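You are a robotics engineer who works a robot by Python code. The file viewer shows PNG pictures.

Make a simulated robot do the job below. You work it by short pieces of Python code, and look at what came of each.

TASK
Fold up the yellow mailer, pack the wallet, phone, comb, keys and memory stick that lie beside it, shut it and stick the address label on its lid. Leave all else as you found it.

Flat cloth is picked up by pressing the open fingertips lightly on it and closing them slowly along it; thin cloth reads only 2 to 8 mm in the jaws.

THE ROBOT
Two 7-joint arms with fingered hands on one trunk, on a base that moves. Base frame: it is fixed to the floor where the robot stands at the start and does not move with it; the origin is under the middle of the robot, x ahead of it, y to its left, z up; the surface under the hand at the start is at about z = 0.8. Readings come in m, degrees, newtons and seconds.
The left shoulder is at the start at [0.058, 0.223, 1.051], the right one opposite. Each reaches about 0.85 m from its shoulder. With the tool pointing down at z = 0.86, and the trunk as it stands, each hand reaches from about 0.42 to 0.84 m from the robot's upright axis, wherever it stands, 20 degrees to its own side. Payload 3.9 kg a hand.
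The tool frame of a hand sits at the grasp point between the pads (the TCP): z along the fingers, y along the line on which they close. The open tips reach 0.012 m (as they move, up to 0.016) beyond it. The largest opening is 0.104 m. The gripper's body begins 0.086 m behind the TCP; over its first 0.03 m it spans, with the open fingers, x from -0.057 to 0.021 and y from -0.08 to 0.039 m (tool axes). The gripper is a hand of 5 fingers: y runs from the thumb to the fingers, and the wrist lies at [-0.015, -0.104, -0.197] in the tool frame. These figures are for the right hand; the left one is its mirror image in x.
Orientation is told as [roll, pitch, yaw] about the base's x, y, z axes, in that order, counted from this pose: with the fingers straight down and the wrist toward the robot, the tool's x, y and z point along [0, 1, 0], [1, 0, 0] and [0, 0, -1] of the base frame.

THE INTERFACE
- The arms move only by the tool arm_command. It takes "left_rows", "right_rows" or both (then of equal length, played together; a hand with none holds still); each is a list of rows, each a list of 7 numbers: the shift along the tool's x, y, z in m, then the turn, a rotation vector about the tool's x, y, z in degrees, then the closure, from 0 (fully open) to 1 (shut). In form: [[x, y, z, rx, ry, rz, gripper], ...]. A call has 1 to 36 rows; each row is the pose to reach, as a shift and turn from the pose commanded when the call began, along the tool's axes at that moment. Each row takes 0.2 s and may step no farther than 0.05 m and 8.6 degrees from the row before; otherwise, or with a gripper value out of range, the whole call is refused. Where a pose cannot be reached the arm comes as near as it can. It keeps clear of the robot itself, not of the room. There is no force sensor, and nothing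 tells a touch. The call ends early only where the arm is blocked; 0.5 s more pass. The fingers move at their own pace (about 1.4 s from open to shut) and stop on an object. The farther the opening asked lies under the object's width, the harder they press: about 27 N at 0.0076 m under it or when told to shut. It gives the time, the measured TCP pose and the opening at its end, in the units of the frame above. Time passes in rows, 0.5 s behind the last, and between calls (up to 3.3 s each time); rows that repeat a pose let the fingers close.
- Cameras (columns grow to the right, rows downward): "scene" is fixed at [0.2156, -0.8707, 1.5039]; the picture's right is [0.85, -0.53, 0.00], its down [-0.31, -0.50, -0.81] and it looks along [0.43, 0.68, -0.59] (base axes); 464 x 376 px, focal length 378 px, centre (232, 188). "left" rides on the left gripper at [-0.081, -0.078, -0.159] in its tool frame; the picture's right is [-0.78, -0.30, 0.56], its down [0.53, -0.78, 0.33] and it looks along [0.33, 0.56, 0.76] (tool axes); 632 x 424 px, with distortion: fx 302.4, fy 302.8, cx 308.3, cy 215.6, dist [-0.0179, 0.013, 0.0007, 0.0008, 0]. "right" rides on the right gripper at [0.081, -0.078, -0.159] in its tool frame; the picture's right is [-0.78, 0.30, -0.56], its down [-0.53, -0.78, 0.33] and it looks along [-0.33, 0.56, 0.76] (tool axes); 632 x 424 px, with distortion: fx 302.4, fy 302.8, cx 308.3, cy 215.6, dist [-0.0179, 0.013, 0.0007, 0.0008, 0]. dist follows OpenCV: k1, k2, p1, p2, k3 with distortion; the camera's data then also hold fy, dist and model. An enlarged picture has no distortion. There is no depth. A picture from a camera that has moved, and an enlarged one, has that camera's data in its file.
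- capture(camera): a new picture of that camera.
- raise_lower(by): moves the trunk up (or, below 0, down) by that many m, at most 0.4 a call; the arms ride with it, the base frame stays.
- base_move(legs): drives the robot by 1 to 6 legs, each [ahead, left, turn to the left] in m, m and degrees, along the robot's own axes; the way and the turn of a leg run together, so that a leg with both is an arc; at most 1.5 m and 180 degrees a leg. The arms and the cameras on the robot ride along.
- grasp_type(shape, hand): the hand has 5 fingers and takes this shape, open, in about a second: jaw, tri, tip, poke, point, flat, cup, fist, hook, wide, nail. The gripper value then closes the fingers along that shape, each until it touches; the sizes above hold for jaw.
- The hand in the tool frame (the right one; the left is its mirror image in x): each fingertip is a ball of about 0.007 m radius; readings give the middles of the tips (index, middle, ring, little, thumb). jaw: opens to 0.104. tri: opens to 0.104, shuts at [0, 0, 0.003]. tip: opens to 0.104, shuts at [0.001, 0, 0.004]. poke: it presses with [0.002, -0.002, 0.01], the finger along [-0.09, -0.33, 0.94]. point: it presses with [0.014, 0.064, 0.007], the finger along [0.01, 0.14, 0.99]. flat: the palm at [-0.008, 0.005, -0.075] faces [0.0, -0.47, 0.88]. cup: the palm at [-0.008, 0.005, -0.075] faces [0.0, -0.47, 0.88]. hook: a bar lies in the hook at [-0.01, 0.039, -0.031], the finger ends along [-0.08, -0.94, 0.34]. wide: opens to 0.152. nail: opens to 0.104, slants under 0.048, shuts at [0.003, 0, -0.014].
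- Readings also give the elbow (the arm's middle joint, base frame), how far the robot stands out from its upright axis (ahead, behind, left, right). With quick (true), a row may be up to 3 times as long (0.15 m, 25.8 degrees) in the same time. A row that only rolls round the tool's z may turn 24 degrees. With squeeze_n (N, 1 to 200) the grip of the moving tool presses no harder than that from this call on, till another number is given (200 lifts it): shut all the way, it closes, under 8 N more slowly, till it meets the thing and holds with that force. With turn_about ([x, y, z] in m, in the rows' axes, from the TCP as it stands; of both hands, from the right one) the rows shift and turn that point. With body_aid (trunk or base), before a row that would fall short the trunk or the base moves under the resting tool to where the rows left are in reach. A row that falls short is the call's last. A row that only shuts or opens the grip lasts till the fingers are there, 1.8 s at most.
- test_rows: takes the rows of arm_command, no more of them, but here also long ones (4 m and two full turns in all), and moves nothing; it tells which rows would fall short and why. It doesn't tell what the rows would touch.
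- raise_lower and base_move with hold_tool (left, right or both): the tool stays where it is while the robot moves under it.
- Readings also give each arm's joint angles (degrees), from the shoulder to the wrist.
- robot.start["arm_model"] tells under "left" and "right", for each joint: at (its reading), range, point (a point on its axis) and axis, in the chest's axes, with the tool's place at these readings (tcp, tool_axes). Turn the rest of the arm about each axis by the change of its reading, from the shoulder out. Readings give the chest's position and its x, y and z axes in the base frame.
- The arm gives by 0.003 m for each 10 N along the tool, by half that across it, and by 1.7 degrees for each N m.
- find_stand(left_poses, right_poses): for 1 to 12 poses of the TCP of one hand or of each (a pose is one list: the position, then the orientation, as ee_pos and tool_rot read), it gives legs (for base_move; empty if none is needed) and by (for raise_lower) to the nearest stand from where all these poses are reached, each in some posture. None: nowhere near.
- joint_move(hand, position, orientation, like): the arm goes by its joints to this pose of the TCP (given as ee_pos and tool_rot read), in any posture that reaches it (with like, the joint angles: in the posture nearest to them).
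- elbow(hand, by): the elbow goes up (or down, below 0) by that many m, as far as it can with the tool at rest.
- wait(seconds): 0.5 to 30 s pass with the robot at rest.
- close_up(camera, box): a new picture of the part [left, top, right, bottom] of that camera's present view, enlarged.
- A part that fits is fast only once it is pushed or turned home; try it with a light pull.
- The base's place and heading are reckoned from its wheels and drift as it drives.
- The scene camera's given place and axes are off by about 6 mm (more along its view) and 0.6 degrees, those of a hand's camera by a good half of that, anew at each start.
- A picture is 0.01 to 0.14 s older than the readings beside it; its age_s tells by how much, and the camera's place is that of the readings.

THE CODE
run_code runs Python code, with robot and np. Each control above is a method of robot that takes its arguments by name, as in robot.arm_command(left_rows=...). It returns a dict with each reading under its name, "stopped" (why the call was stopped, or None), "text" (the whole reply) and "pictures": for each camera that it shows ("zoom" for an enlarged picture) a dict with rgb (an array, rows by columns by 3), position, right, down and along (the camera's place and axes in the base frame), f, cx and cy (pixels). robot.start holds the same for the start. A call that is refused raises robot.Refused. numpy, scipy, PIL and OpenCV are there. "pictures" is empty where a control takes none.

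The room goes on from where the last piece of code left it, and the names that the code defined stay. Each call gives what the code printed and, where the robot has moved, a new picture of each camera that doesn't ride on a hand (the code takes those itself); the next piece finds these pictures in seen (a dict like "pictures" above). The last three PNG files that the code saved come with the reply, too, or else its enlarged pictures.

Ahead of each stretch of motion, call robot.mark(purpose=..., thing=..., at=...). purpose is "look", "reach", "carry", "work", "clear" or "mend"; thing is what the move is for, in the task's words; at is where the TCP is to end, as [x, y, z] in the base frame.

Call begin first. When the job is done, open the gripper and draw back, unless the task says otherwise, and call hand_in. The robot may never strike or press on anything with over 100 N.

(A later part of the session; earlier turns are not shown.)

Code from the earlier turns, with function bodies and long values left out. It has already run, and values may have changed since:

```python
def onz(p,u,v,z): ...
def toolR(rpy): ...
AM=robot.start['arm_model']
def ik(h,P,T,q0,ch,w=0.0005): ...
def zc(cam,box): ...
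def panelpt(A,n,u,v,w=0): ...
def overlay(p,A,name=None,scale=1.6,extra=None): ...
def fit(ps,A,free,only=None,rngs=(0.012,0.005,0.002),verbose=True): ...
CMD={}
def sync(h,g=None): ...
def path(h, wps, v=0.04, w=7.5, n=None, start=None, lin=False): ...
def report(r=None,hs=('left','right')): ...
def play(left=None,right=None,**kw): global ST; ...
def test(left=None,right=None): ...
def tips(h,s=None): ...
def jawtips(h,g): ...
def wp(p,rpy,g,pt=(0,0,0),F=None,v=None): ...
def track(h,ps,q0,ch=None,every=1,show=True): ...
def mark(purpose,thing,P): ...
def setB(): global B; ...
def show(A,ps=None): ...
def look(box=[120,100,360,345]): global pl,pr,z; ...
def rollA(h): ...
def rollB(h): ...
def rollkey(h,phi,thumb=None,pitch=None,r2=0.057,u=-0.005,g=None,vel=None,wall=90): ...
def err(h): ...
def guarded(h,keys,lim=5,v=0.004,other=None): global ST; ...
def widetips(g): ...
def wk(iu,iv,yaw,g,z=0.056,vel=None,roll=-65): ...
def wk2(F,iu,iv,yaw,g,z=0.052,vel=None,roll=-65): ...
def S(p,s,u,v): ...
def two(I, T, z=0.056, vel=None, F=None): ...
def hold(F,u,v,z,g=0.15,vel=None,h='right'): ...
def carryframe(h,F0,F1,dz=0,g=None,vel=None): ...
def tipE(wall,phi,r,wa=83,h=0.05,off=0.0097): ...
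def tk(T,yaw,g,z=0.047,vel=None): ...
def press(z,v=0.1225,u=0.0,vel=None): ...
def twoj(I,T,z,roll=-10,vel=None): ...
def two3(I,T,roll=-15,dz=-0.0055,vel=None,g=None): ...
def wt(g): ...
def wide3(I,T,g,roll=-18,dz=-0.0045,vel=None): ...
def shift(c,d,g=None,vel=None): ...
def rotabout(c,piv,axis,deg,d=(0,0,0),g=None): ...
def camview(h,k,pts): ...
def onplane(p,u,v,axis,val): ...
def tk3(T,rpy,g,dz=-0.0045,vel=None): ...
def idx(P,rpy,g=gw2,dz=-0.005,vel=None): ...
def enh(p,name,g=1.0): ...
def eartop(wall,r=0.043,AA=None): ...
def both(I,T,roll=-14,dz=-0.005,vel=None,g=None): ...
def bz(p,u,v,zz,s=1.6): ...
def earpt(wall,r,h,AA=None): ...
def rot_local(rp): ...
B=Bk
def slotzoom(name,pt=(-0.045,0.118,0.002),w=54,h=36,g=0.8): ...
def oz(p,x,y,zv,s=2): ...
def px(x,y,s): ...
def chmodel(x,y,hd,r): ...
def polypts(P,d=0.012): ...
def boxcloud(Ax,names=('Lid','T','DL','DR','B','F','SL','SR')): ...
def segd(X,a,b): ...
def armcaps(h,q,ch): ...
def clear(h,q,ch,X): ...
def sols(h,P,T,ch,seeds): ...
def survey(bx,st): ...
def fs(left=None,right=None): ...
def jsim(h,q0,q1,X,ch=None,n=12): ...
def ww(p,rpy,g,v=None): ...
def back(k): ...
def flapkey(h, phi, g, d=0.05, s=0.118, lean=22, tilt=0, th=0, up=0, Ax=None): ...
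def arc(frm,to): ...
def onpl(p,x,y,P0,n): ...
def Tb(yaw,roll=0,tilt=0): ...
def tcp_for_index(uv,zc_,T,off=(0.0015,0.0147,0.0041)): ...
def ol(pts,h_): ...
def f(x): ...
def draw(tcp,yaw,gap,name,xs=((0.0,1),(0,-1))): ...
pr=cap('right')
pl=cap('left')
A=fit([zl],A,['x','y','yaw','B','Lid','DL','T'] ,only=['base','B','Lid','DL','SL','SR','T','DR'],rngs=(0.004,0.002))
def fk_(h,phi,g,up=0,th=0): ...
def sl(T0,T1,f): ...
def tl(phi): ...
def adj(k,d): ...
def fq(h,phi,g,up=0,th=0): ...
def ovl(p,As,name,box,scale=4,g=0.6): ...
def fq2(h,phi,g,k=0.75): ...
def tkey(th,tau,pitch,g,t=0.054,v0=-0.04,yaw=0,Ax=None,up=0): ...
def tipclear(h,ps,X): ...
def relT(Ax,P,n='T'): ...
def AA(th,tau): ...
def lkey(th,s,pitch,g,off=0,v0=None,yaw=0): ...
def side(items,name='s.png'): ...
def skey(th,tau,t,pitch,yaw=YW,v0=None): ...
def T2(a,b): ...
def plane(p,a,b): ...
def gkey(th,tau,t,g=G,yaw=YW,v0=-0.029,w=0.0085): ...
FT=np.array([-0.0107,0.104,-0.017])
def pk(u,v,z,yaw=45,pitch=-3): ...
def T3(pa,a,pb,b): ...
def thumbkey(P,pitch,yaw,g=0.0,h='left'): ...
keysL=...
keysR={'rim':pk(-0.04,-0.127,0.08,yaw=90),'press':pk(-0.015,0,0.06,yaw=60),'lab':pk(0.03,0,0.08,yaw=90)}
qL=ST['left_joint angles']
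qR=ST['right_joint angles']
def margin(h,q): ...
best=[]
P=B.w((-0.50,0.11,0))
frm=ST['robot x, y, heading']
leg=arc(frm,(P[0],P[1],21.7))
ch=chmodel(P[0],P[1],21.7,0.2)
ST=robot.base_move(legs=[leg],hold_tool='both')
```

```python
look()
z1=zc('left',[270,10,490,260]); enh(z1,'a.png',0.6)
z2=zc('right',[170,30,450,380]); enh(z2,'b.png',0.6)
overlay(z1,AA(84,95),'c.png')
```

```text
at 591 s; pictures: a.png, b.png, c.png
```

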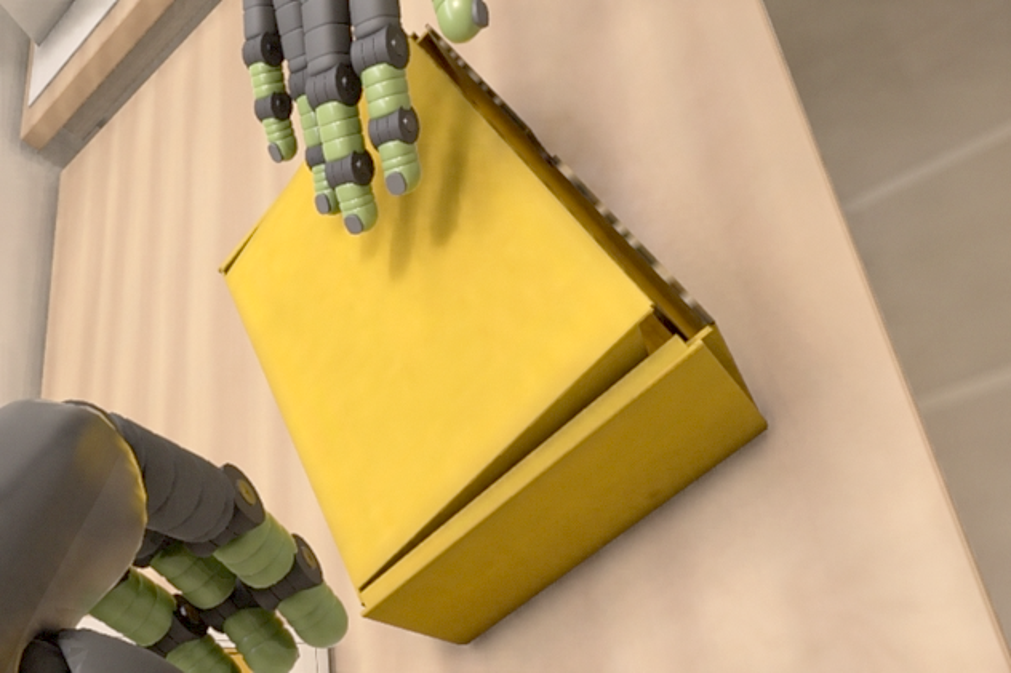

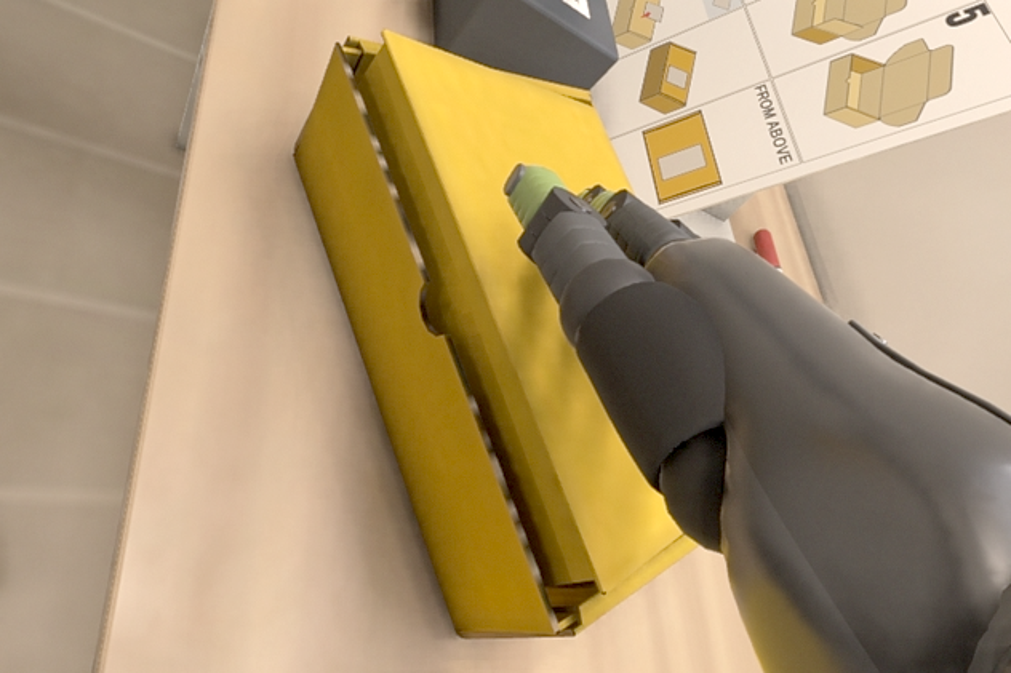

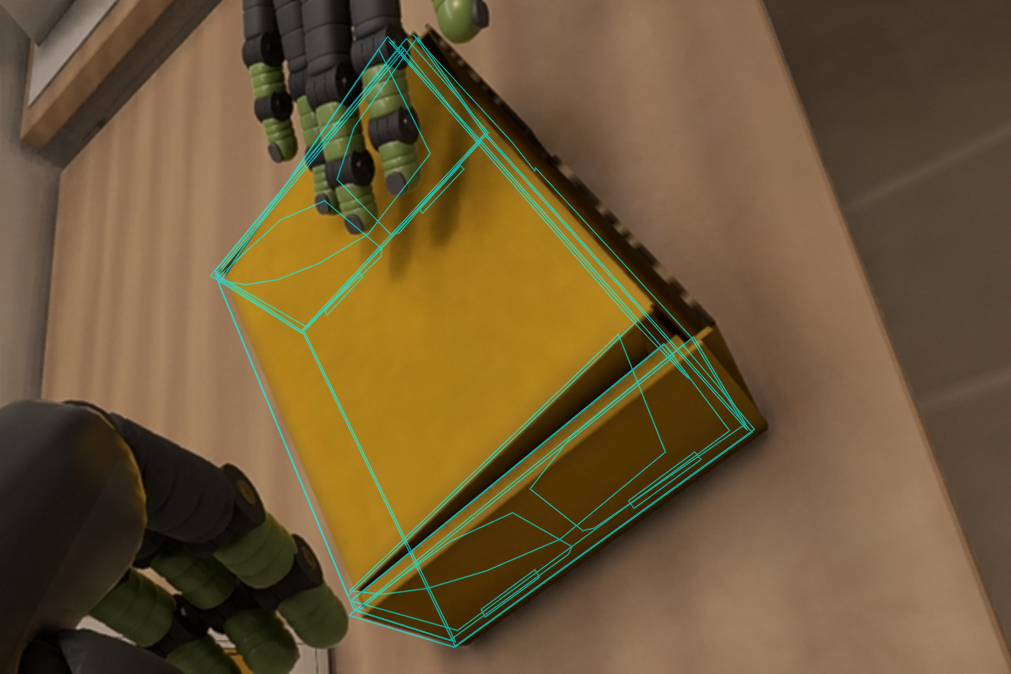

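```python
obs={'F top L':((714,322),(337,44)),'F top R':((430,28),(555,631)),'ridge L':((652,306),(385,32)),'SL top front':((701,338),(349,38)),'bottom FL':((767,427),(294,152)),'back L':((361,598),(590,91))}
for n,(a,b) in obs.items(): print(n,T3(z1,a,z2,b))
print('right rim front outer', np.round(B.b(onz(z2,*px(575,634,1.6),0.8036+0.078)),4),'along',np.round(B.b(onz(z2,*px(696,545,1.6),0.8036+0.079)),4),'ridge R',np.round(B.b(onz(z2,*px(603,593,1.6),0.8036+0.0945)),4))
print('back R',np.round(B.b(onz(z1,*px(220,270,1.6),0.8036+0.078)),4))
```

```text
F top L (array([-0.0898,  0.1223,  0.0759]), [0.0016, 0.0016])
F top R (array([-0.0895, -0.1217,  0.0744]), [0.0022, 0.0022])
ridge L (array([-0.079 ,  0.1141,  0.0939]), [0.0019, 0.0019])
SL top front (array([-0.0839,  0.1252,  0.0776]), [0.0015, 0.0015])
bottom FL (array([-0.0824,  0.1263, -0.0003]), [0.0017, 0.0017])
back L (array([0.0705, 0.1223, 0.0813]), [0.0013, 0.0013])
right rim front outer [-0.0821 -0.1265  0.078 ] along [-0.0019 -0.1256  0.079 ] ridge R [-0.0781 -0.1151  0.0945]
back R [ 0.0723 -0.1191  0.078 ]
at 591 s; pictures: none, as the robot has not moved
```

```python
P=B.w((-0.0035,0,0)); A.update(x=P[0],y=P[1],B=90.5,F=85.6,T=95,DL=88,DR=88); setB()
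FT=np.array([-0.0104,0.1057,-0.0201])
VL=-0.06; YL=-15
def liftkey(th,Bang,t,pitch,itf,g=0.0,tau=95):
    Ax=dict(A,B=Bang,Lid=th+90-Bang,T=tau); P=panelpt(Ax,'T',0.3095+t,VL,-0.0027-0.007+itf); T=B.R@toolR((0,pitch,YL))
    return (P-T@jawtips('left',g)[4],T,g),Ax
lift=[liftkey(*a) for a in [(84,90.5,0.006,-9,0.0),(83,87,0.006,-9,0.001),(80,84,0.006,-8,0.002),(72,82.5,0.007,-5,0.003),(62,82.5,0.008,-2,0.003),(50,82.5,0.009,2,0.003),(38,82.5,0.010,7,0.003),(26,82.5,0.011,12,0.003),(16,82.5,0.012,15,0.003)]]
for k,Ax in lift:
    tp=np.array([k[0]+k[1]@t for t in jawtips('left',0)]); print(np.round(B.b(tp[4]),4),np.round(B.b(tp[0]),3),relT(Ax,tp[:3],'Lid')[:,1])
pre=adj(lift[0][0],(-0.012,0,0.001))
L1=path('left',[wp((-0.01,0.10,0.18),(5,-5,-55),0.35),adj(pre,(-0.012,0.01,0.03)),pre+(0.02,)])
R1=path('right',[pk(-0.045,-0.115,0.112,yaw=70),pk(-0.05,-0.125,0.094,yaw=72)+(0.02,)])
print(len(L1),len(R1)); X=boxcloud(AA(84,95)); print(tipclear('left',L1,X))
q=track('left',L1+[k for k,_ in lift],ST['left_joint angles'],every=3); track('right',R1,ST['right_joint angles'],every=3)
test(L1,R1+[R1[-1]]*(len(L1)-len(R1)))
```

```text
[-0.0831 -0.06    0.0871] [ 0.029 -0.096  0.105] [-0.0233 -0.0228 -0.0274]
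[-0.0772 -0.06    0.0898] [ 0.035 -0.096  0.107] [-0.0253 -0.0249 -0.0295]
[-0.0712 -0.06    0.0978] [ 0.041 -0.096  0.113] [-0.0291 -0.0289 -0.0338]
[-0.064  -0.06    0.1181] [ 0.049 -0.097  0.127] [-0.0372 -0.0376 -0.043 ]
[-0.0548 -0.06    0.1431] [ 0.059 -0.097  0.146] [-0.0483 -0.0495 -0.0555]
[-0.0383 -0.06    0.1707] [ 0.075 -0.097  0.166] [-0.0602 -0.0622 -0.0688]
[-0.0167 -0.06    0.1944] [ 0.096 -0.096  0.179] [-0.0694 -0.0721 -0.0791]
[ 0.0093 -0.06    0.2132] [ 0.12  -0.096  0.188] [-0.0775 -0.0809 -0.088 ]
[ 0.0334 -0.06    0.2246] [ 0.143 -0.095  0.193] [-0.0846 -0.0883 -0.0954]
12 6
[0.108, 0.097, 0.092, 0.091, 0.079, 0.07, 0.059, 0.05, 0.043, 0.037, 0.025, 0.009]
0 [ 60.  36. -57.  88.  83. -67. -43.] err 0.000 0.0 margin 48 elbow [-0.23  0.5   0.33] wrist [-0.    0.3   0.38]
3 [ 56.  30. -59. 100.  58. -64.  -3.] err 0.000 0.0 margin 44 elbow [-0.23  0.47  0.3 ] wrist [-0.06  0.22  0.37]
6 [ 50.  14. -62. 102.  26. -75.  32.] err 0.000 0.0 margin 37 elbow [-0.22  0.38  0.26] wrist [-0.13  0.11  0.35]
9 [ 45.  -5. -68.  89.   2. -84.  57.] err 0.000 0.0 margin 18 elbow [-0.25  0.27  0.23] wrist [-0.17 -0.01  0.31]
12 [ 45.  -8. -68.  78.   0. -76.  59.] err 0.000 0.0 margin 15 elbow [-0.25  0.26  0.23] wrist [-0.15 -0.03  0.28]
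15 [ 50. -10. -64.  74.   7. -79.  54.] err 0.000 0.0 margin 13 elbow [-0.23  0.25  0.26] wrist [-0.12 -0.03  0.31]
18 [ 64. -18. -53.  52.  22. -82.  41.] err 0.000 0.0 margin 5 elbow [-0.2   0.2   0.33] wrist [-0.03 -0.04  0.4 ]
20 [ 86. -23. -90.  21.  74. -64.  35.] err 0.004 4.6 margin 0 elbow [-0.19  0.17  0.44] wrist [ 0.03 -0.03  0.42]
0 [ 64.  64. -90. 111.  73. -33.  -5.] err 0.000 0.0 margin 33 elbow [-0.36 -0.41  0.38] wrist [-0.16 -0.21  0.29]
3 [ 58.  68. -80.  94. 113. -45. -62.] err 0.000 0.0 margin 50 elbow [-0.39 -0.41  0.38] wrist [-0.12 -0.31  0.28]
5 [ 55.  66. -79.  87. 118. -50. -74.] err 0.000 0.0 margin 46 elbow [-0.38 -0.41  0.37] wrist [-0.11 -0.33  0.26]
12 rows: every row is in reach
left fingertips at the last pose, as now bent (base frame): [[0.614, -0.251, 0.902], [0.612, -0.234, 0.902], [0.609, -0.218, 0.906], [0.606, -0.204, 0.919], [0.568, -0.252, 0.896]]
right fingertips at the last pose, as now bent (base frame): [[0.578, -0.311, 0.902], [0.6, -0.298, 0.898], [0.622, -0.307, 0.897], [0.647, -0.325, 0.913], [0.553, -0.354, 0.922]]
at 591 s; pictures: scene
```

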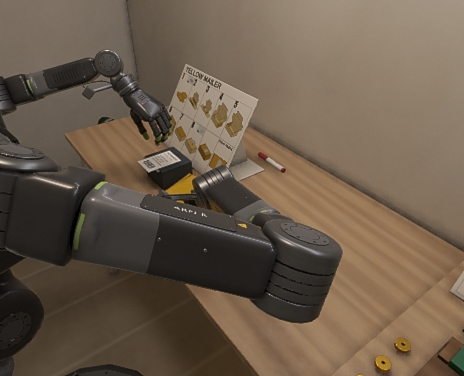

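```python
for VL,YL,pm in [(-0.045,-22,8),(-0.03,-25,10),(-0.045,-30,10)]:
    lift=[liftkey(*a) for a in [(84,90.5,0.006,-8,0.0),(83,87,0.006,-8,0.001),(80,84,0.006,-7,0.002),(72,82.5,0.007,-5,0.003),(62,82.5,0.008,-2,0.003),(50,82.5,0.009,2,0.003),(38,82.5,0.010,6,0.003),(26,82.5,0.011,pm,0.003),(16,82.5,0.012,pm,0.003)]]
    print(VL,YL,pm,np.round(B.b(lift[0][0][0]+lift[0][0][1]@jawtips('left',0)[0]),3)); track('left',[k for k,_ in lift],q[12],every=4)
```

```text
-0.045 -22 8 [ 0.024 -0.095  0.103]
0 [ 46.  -4. -68.  81.   6. -73.  53.] err 0.000 0.0 margin 19 elbow [-0.24  0.28  0.23] wrist [-0.14 -0.    0.28]
4 [ 54.  -8. -62.  74.  17. -78.  46.] err 0.000 0.0 margin 15 elbow [-0.22  0.26  0.27] wrist [-0.1  -0.01  0.34]
8 [ 75. -21. -51.  32.  32. -73.  26.] err 0.000 0.0 margin 2 elbow [-0.19  0.19  0.39] wrist [ 0.02 -0.02  0.43]
-0.03 -25 10 [ 0.021 -0.085  0.103]
0 [ 46.  -1. -68.  84.   8. -71.  51.] err 0.000 0.0 margin 22 elbow [-0.24  0.3   0.23] wrist [-0.14  0.01  0.28]
4 [ 54.  -5. -63.  78.  20. -77.  43.] err 0.000 0.0 margin 18 elbow [-0.21  0.28  0.27] wrist [-0.1   0.01  0.34]
8 [ 76. -20. -52.  33.  36. -74.  22.] err 0.000 0.0 margin 3 elbow [-0.19  0.19  0.39] wrist [ 0.03 -0.01  0.43]
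-0.045 -30 10 [ 0.016 -0.109  0.103]
0 [ 47.  -3. -69.  81.  11. -68.  47.] err 0.000 0.0 margin 20 elbow [-0.24  0.29  0.24] wrist [-0.14  0.    0.28]
4 [ 55.  -6. -64.  74.  23. -74.  40.] err 0.000 0.0 margin 17 elbow [-0.21  0.27  0.28] wrist [-0.09 -0.01  0.34]
8 [ 81. -23. -61.  23.  49. -68.  16.] err 0.000 0.0 margin 0 elbow [-0.19  0.17  0.42] wrist [ 0.03 -0.03  0.43]
at 591 s; pictures: none, as the robot has not moved
```

```python
VL,YL=-0.035,-20
lift=[liftkey(*a) for a in [(84,90.5,0.006,-8,0.0),(83,87,0.006,-8,0.001),(80,84,0.006,-7,0.002),(72,82.5,0.007,-5,0.003),(62,82.5,0.008,-2,0.003),(50,82.5,0.009,2,0.003),(38,82.5,0.010,5,0.003),(28,82.5,0.011,6,0.003),(20,82.5,0.012,6,0.003)]]
pre=adj(lift[0][0],(-0.008,0,0.003))
L1=path('left',[wp((-0.01,0.11,0.18),(5,-5,-58),0.35),adj(pre,(-0.012,0.01,0.028)),pre+(0.018,)])
R1=path('right',[pk(-0.045,-0.115,0.112,yaw=70),pk(-0.05,-0.125,0.091,yaw=72)+(0.015,)])
print([round(k[2],2) for k in L1]); print(tipclear('left',L1,X))
mark('mend','lid of the yellow mailer',L1[-1][0])
r=play(L1,R1)
look(); show(AA(84,95)); print(np.round([B.b(t) for t in tips('left')],4)); print(np.round([B.b(t) for t in tips('right')],4))
```

```text
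[0.63, 0.55, 0.48, 0.4, 0.33, 0.27, 0.2, 0.14, 0.07, 0.01, 0.0, 0.0]
[0.108, 0.098, 0.092, 0.091, 0.08, 0.068, 0.057, 0.047, 0.039, 0.033, 0.021, 0.008]
["left joints allow a turn about the tool's z of: [130.0, -40.0]", "right joints allow a turn about the tool's z of: [30.0, -130.0]"]
t 595.1
left box [-0.0368 -0.0544  0.101 ] rpy [  0.1  -7.9 -20.1] err mm [-1.2  0.8  0.5] deg 0.2 gap 0.0974 q [ 47.  -1. -71.  86.   7. -76.  58.]
right box [-0.0933 -0.2183  0.0673] rpy [ 0.1 -3.4 71.9] err mm [-1.1  2.9  1.9] deg 0.4 gap 0.0001 q [ 59.  66. -84.  88. 121. -48. -75.]
[[ 0.016  -0.0803  0.107 ]
 [ 0.0223 -0.0643  0.1049]
 [ 0.028  -0.0485  0.1097]
 [ 0.0282 -0.0331  0.1282]
 [-0.0919 -0.0337  0.0916]]
[[-0.0748 -0.1248  0.0983]
 [-0.0511 -0.1237  0.0928]
 [-0.034  -0.1391  0.093 ]
 [-0.0187 -0.1662  0.1084]
 [-0.1145 -0.1546  0.118 ]]
at 596 s; pictures: scene, a.png, b.png, c.png
```

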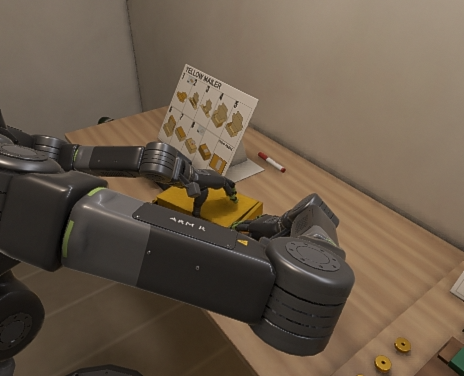

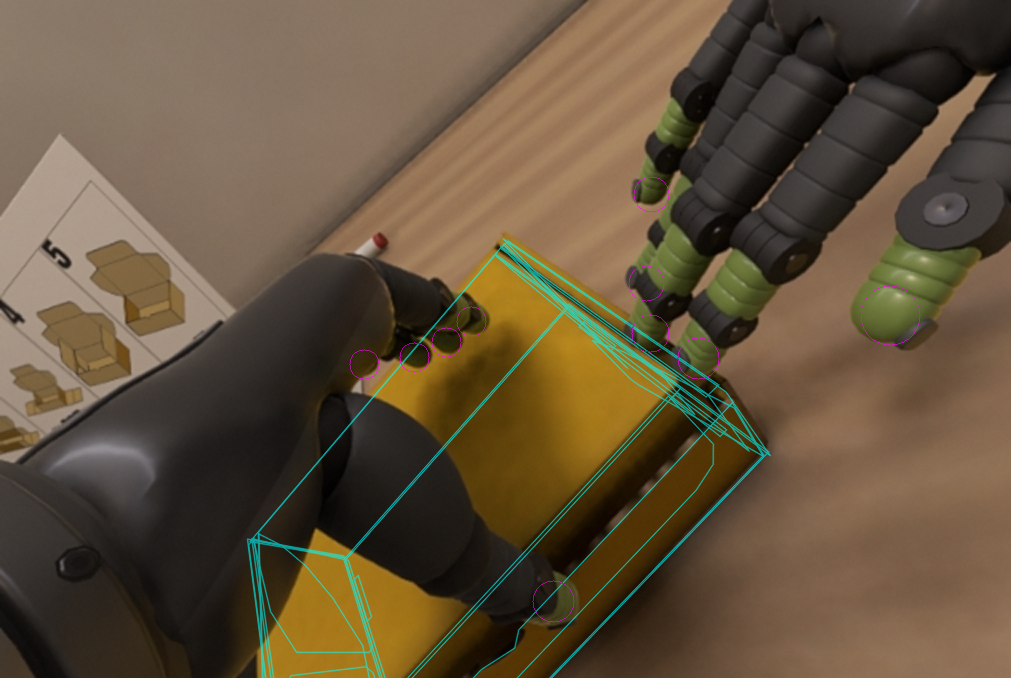

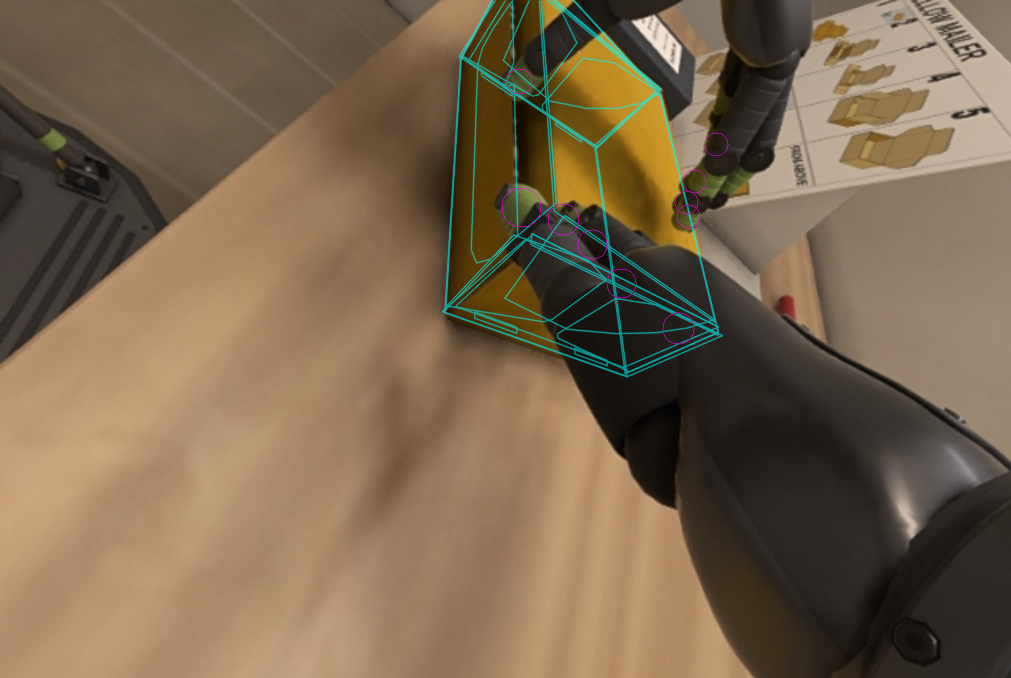

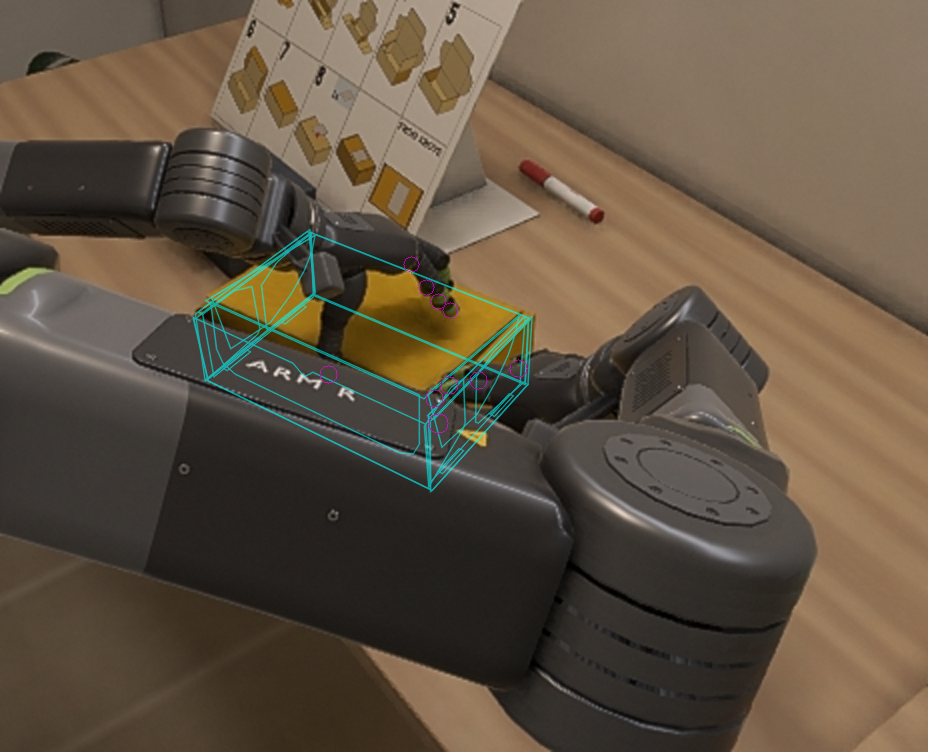

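```python
R1=[pk(-0.049,-0.1275,z_,yaw=72) for z_ in (0.084,0.077,0.071)]
L1=[CMD['left'],adj(lift[0][0],(-0.003,0,0.001)),adj(lift[0][0],(0.001,0,0.0005))]+[adj(k,(0.001,0,0)) for k,_ in lift[1:3]]+path('left',[adj(lift[3][0],(0.001,0,0))],start=adj(lift[2][0],(0.001,0,0)),n=2)
r=play(L1,R1)
look(); show(lift[3][1]); print(np.round([B.b(t) for t in tips('left')],4)); print(np.round([B.b(t) for t in tips('right')],4))
```

```text
["left joints allow a turn about the tool's z of: [110.0, -50.0]", "right joints allow a turn about the tool's z of: [30.0, -130.0]"]
t 600.0
left box [-0.0086 -0.0524  0.1276] rpy [  0.   -4.8 -20.1] err mm [-1.6  3.   2.3] deg 0.2 gap 0.0974 q [ 56.  -1. -72.  81.  18. -76.  57.]
right box [-0.0907 -0.2199  0.0501] rpy [-0.2 -4.1 71.7] err mm [0.5 3.8 4.7] deg 1.2 gap 0.0001 q [ 57.  65. -84.  85. 122. -47. -79.]
[[ 0.0445 -0.0784  0.1304]
 [ 0.0507 -0.0624  0.1282]
 [ 0.0566 -0.0467  0.1331]
 [ 0.0578 -0.0316  0.1518]
 [-0.0647 -0.0332  0.1219]]
[[-0.0724 -0.1258  0.0823]
 [-0.0461 -0.1226  0.0847]
 [-0.0313 -0.1412  0.0772]
 [-0.0163 -0.1685  0.0924]
 [-0.1113 -0.1568  0.1019]]
at 601 s; pictures: scene, a.png, b.png, c.png
```

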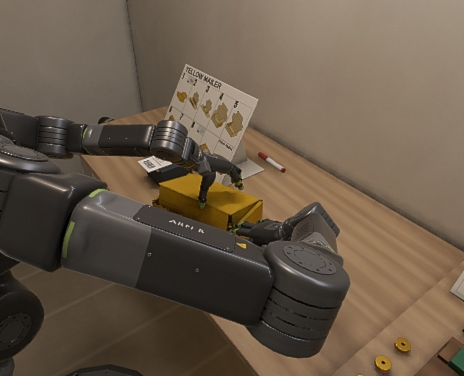

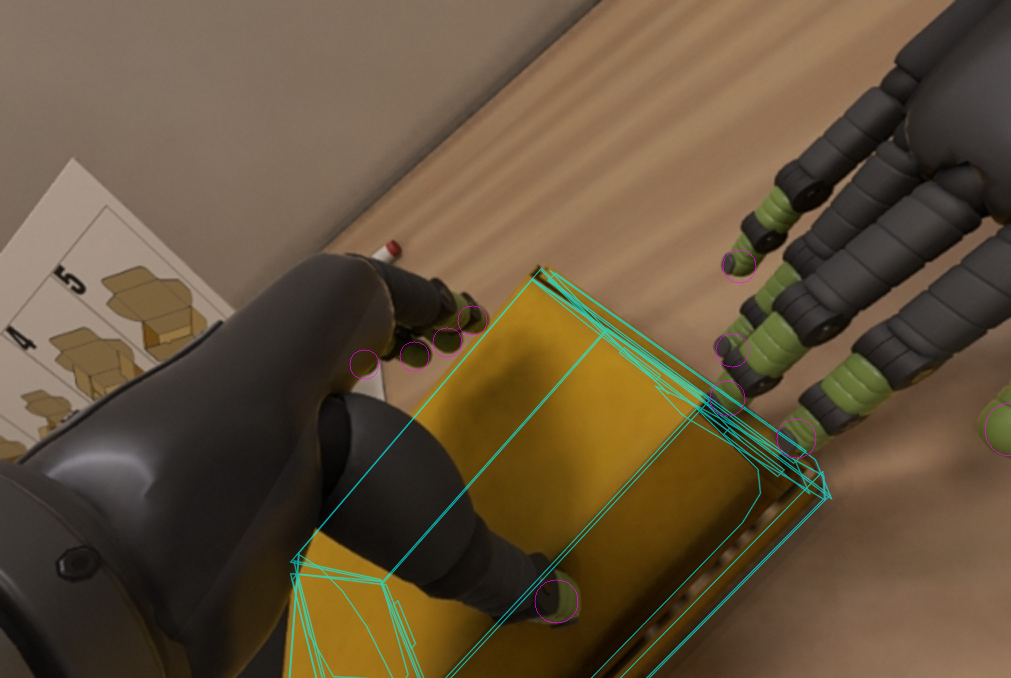

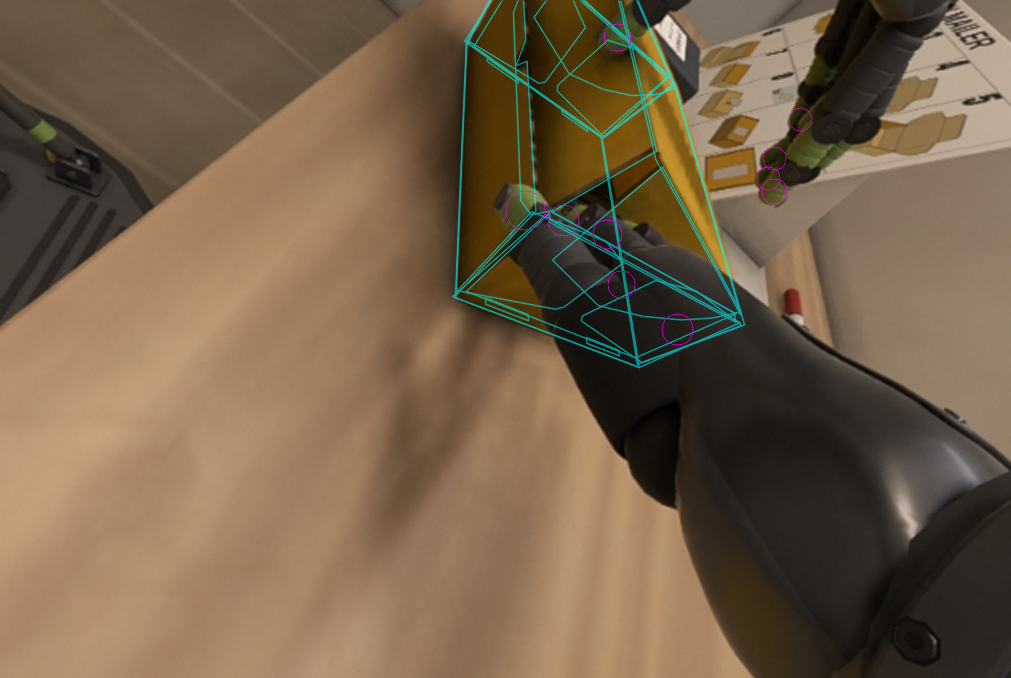

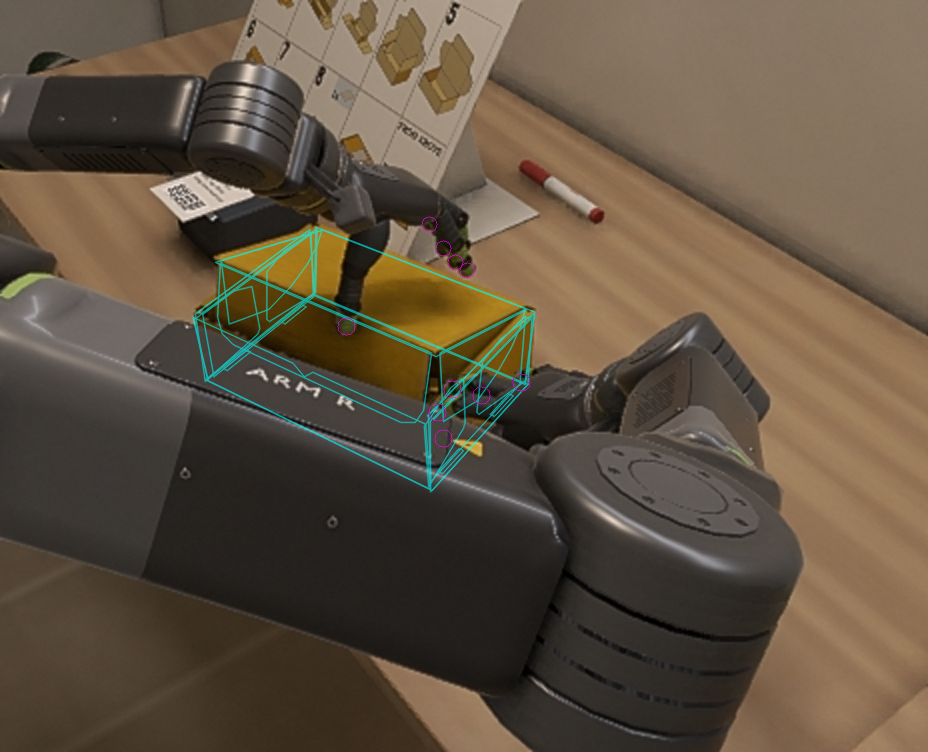

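```python
A2=fit([pl,pr],lift[3][1],['x','y','yaw','Lid','B'],rngs=(0.006,0.003)); print(relT(A2,tips('left')[4:],'T'),relT(lift[3][1],tips('left')[4:],'T'))
off=(0.002,-0.001,-0.0025)
L1=path('left',[adj(lift[4][0],off),adj(lift[5][0],off)],v=0.014)
r=play(L1,None)
look(); A2=fit([pl,pr],lift[5][1],['x','y','yaw','Lid','B','T']); show(A2); print(relT(A2,tips('left')[4:],'T'))
```

```text
{'x': 0.5947, 'y': -0.1636, 'yaw': 25.1473, 'Lid': 75.4682, 'B': 85.0508} n 84 med mm 0.83
[[ 0.0072 -0.0054]] [[ 0.0035 -0.0083]]
["left joints allow a turn about the tool's z of: [80.0, -50.0]"]
t 604.4
left box [ 0.0184 -0.0553  0.1722] rpy [  0.    2.3 -19.9] err mm [-1.7  1.2  4.1] deg 0.3 gap 0.0969 q [ 72.  -3. -79.  71.  40. -74.  57.]
right box [-0.0896 -0.22    0.0525] rpy [-0.5 -5.1 71.5] err mm [1.5 3.6 7.1] deg 2.2 gap 0.0962 q [ 56.  65. -83.  85. 124. -47. -80.]
{'x': 0.5972, 'y': -0.1659, 'yaw': 23.0195, 'Lid': 57.5018, 'B': 83.2332, 'T': 94.0872} n 99 med mm 0.50
[[ 0.003  -0.0062]]
at 605 s; pictures: scene, a.png, b.png, c.png
```

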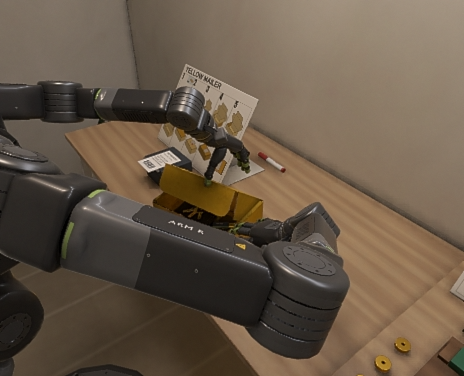

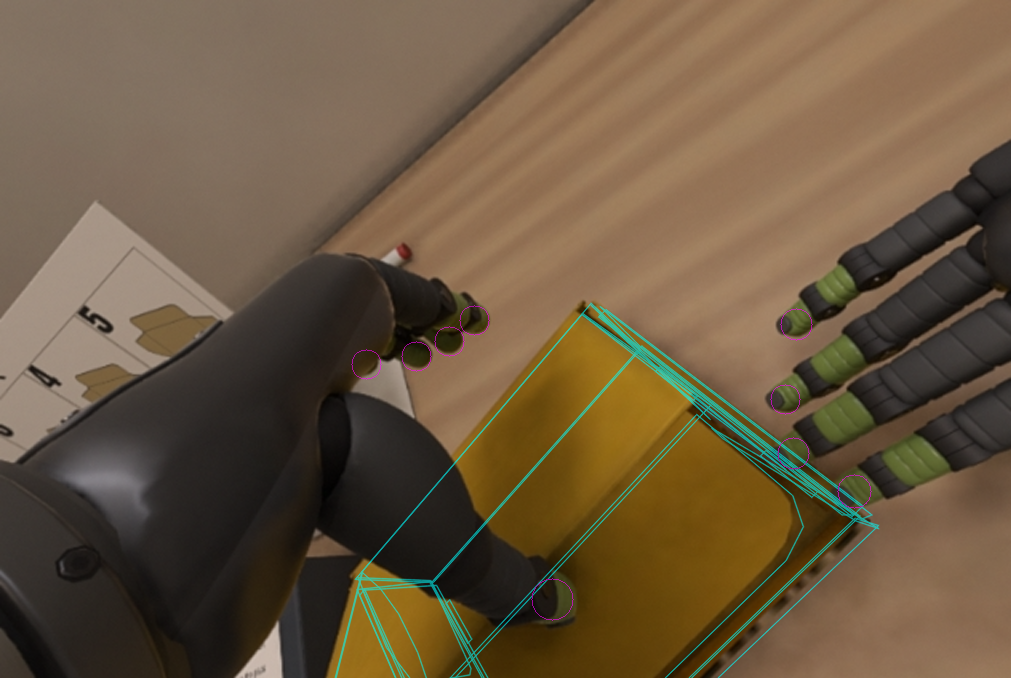

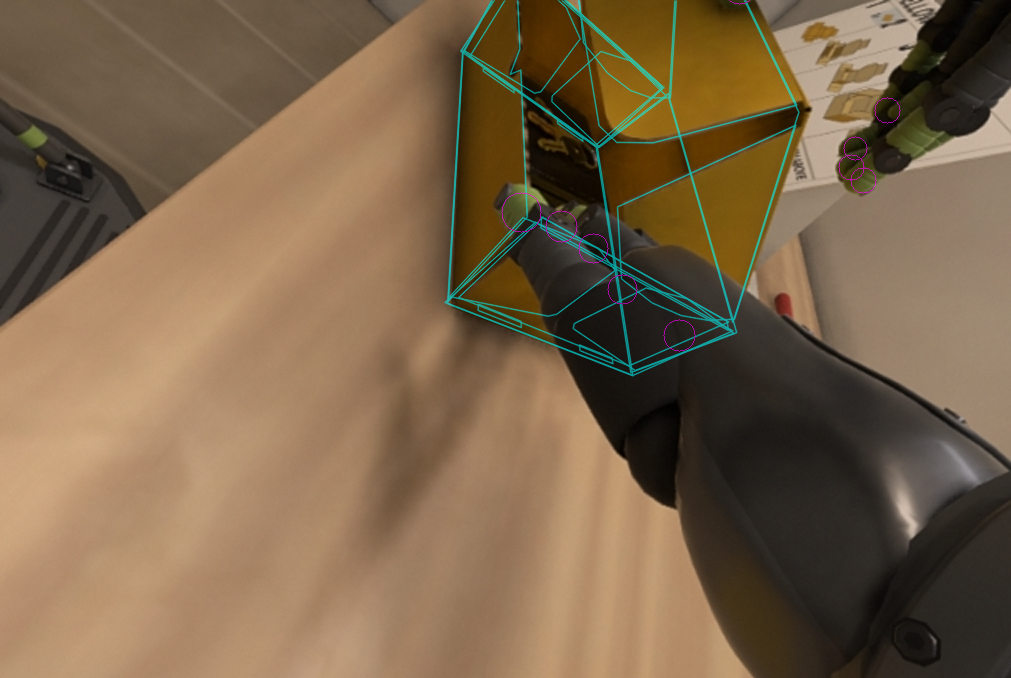

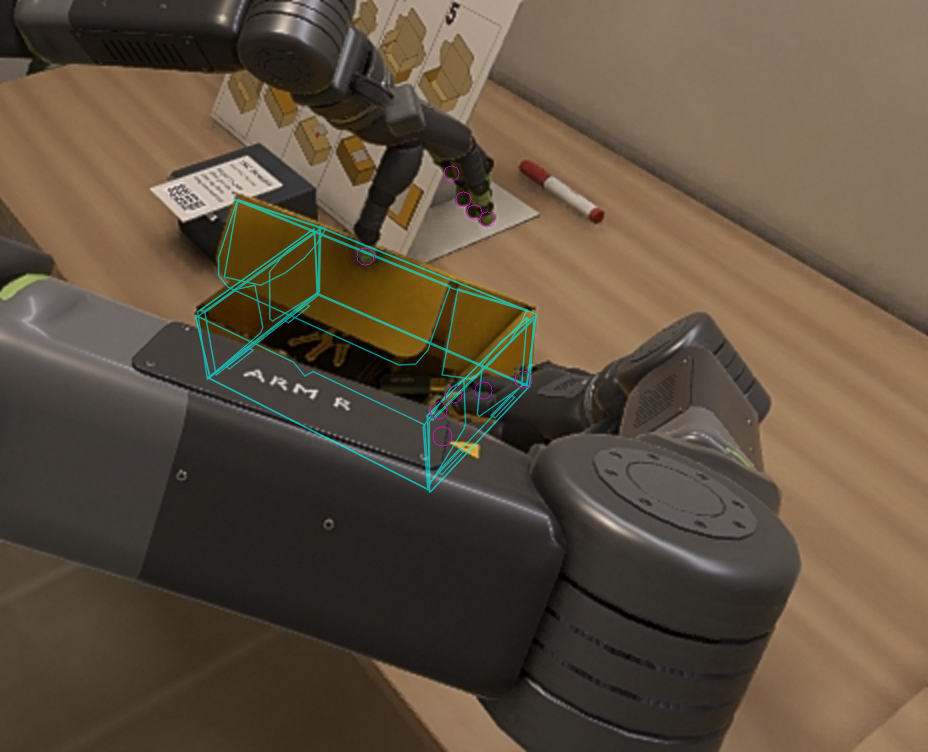

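```python
off=(0.0015,-0.001,-0.0015)
ks=[adj(liftkey(*a)[0],off) for a in [(40,82.5,0.009,4.5,0.003),(30,82.5,0.010,6,0.0028),(22,82.5,0.011,6,0.0028)]]
L1=path('left',ks,v=0.015); test(L1,None)
r=play(L1,None)
look(); A2=fit([pl,pr],liftkey(22,82.5,0.011,6,0.003)[1],['x','y','yaw','Lid','B','T']); show(A2); print(relT(A2,tips('left')[4:],'T'))
```

```text
5 rows: every row is in reach
left fingertips at the last pose, as now bent (base frame): [[0.746, -0.187, 1.007], [0.745, -0.17, 1.006], [0.744, -0.154, 1.01], [0.743, -0.138, 1.029], [0.629, -0.189, 1.021]]
["left joints allow a turn about the tool's z of: [50.0, -30.0]"]
t 609.0
left box [ 0.076  -0.057   0.2147] rpy [  0.1   6.3 -20.1] err mm [-0.8 -0.5  1.8] deg 0.3 gap 0.0954 q [ 84. -10. -85.  48.  60. -67.  44.]
right box [-0.0889 -0.2219  0.0517] rpy [-0.5 -5.1 71.5] err mm [2.2 1.8 6.3] deg 2.2 gap 0.0962 q [ 58.  65. -85.  85. 125. -46. -80.]
{'x': 0.5974, 'y': -0.1668, 'yaw': 24.3927, 'Lid': 26.9911, 'B': 83.4795, 'T': 93.6549} n 99 med mm 0.74
[[ 0.0129 -0.0067]]
at 610 s; pictures: scene, a.png, b.png, c.png
```

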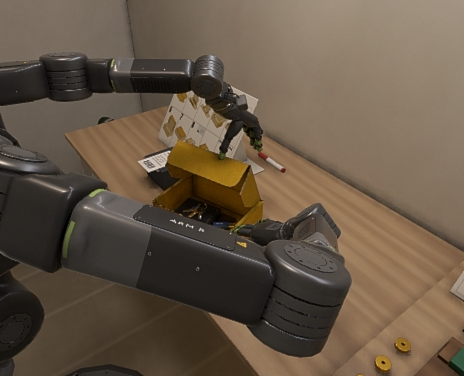

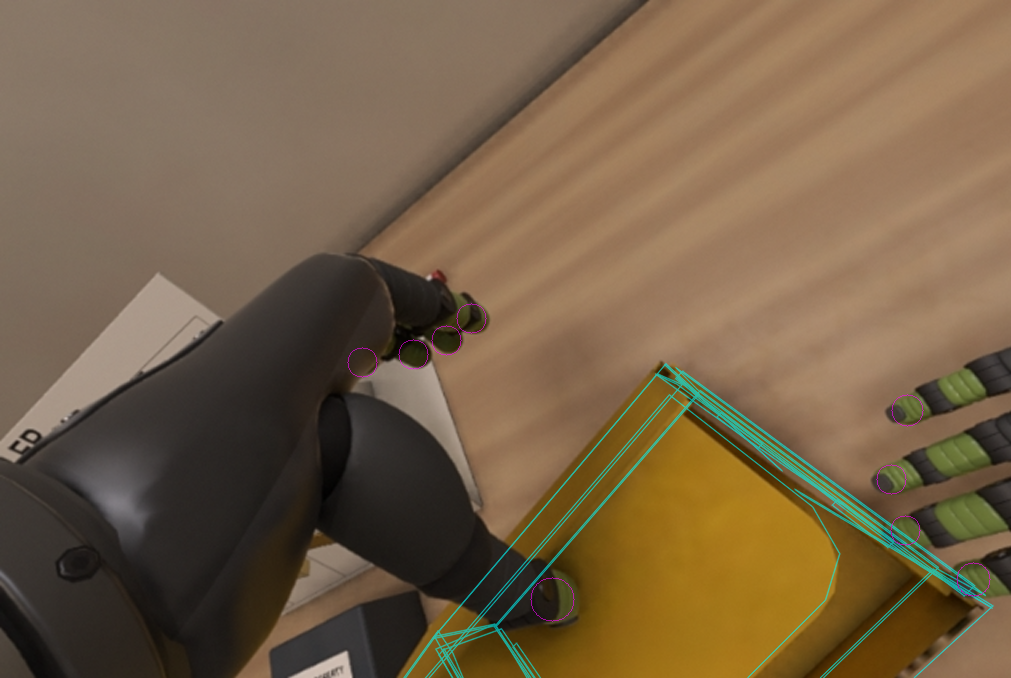

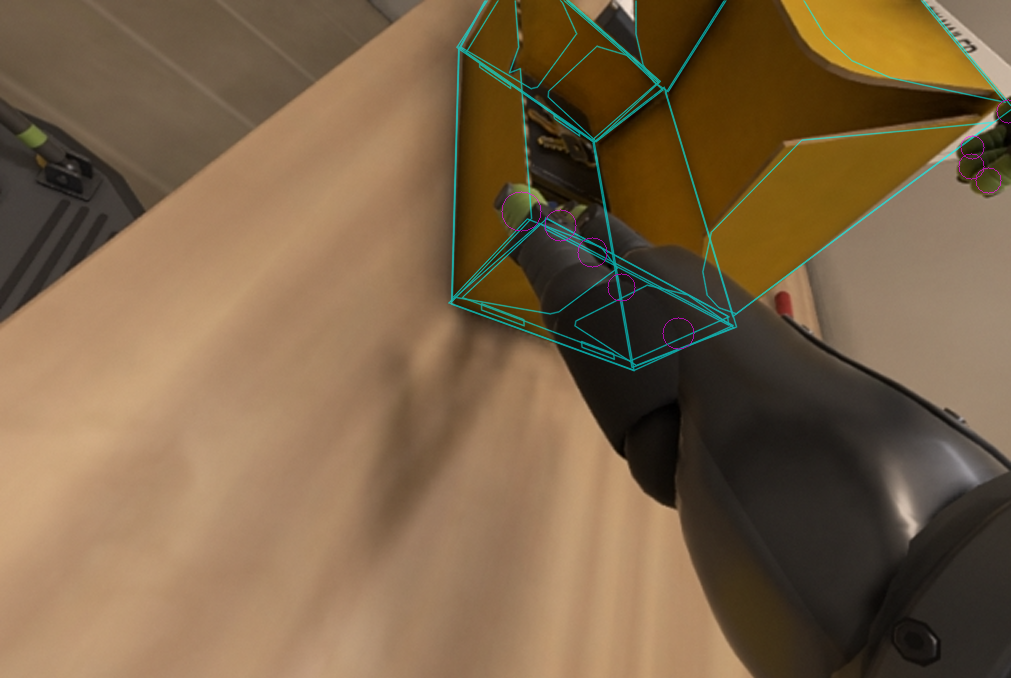

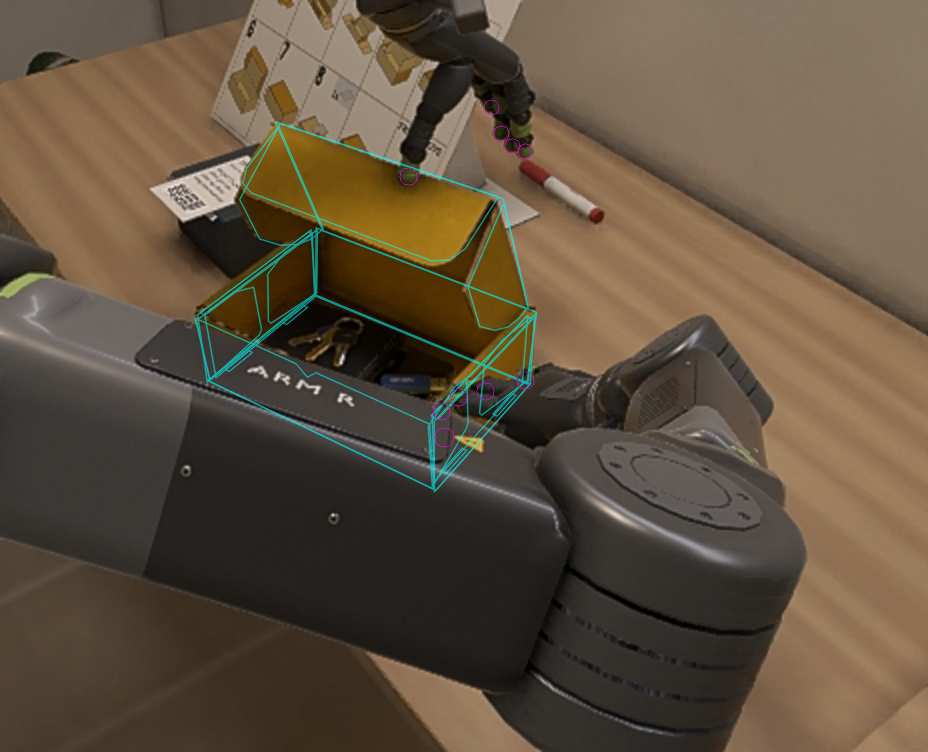

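```python
ks=[adj(liftkey(29,82.5,0.011,2,0.000)[0],(0.001,0,0))+(0.015,),liftkey(37,82.5,0.011,-6,-0.009)[0]+(0.02,),thumbkey((-0.095,-0.032,0.185),-36,-10)]
L1=path('left',ks); print(len(L1)); test(L1,None)
for th in (22,35,50): print(th,tipclear('left',L1,boxcloud(dict(A,B=83,Lid=th+7,T=95))))
r=play(L1,None)
look(); 
for th in (30,40,50):
    A2=fit([pl,pr],dict(A,B=85,Lid=th+5,T=95),['x','y','yaw','Lid','B','T'])
show(dict(A,B=85,Lid=45,T=95))
```

```text
7
7 rows: every row is in reach
left fingertips at the last pose, as now bent (base frame): [[0.616, -0.215, 1.057], [0.613, -0.198, 1.057], [0.607, -0.183, 1.06], [0.59, -0.171, 1.074], [0.521, -0.232, 0.99]]
22 [-0.0, 0.006, 0.008, 0.013, 0.014, 0.02, 0.038]
35 [0.006, 0.007, 0.014, 0.022, 0.029, 0.036, 0.044]
50 [0.045, 0.03, 0.021, 0.023, 0.033, 0.044, 0.054]
["left joints allow a turn about the tool's z of: [140.0, -70.0]"]
t 614.2
left box [-0.0473 -0.0371  0.2203] rpy [  0.  -36.  -10.1] err mm [ 1.1  3.1 -1.6] deg 0.1 gap 0.1017 q [  78.    0. -105.  104.    3.  -96.  104.]
right box [-0.0897 -0.2211  0.0511] rpy [-0.5 -4.6 71.5] err mm [1.5 2.6 5.7] deg 1.8 gap 0.0962 q [ 58.  65. -85.  85. 124. -46. -80.]
{'x': 0.5961, 'y': -0.1668, 'yaw': 25.0275, 'Lid': 30.3449, 'B': 90.2166, 'T': 100.4095} n 133 med mm 0.89
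{'x': 0.5958, 'y': -0.1666, 'yaw': 24.9182, 'Lid': 42.2286, 'B': 86.0388, 'T': 90.5713} n 124 med mm 1.01
{'x': 0.5961, 'y': -0.1672, 'yaw': 25.0818, 'Lid': 50.2504, 'B': 90.1566, 'T': 76.4131} n 115 med mm 0.91
at 614 s; pictures: scene, a.png, b.png, c.png
```

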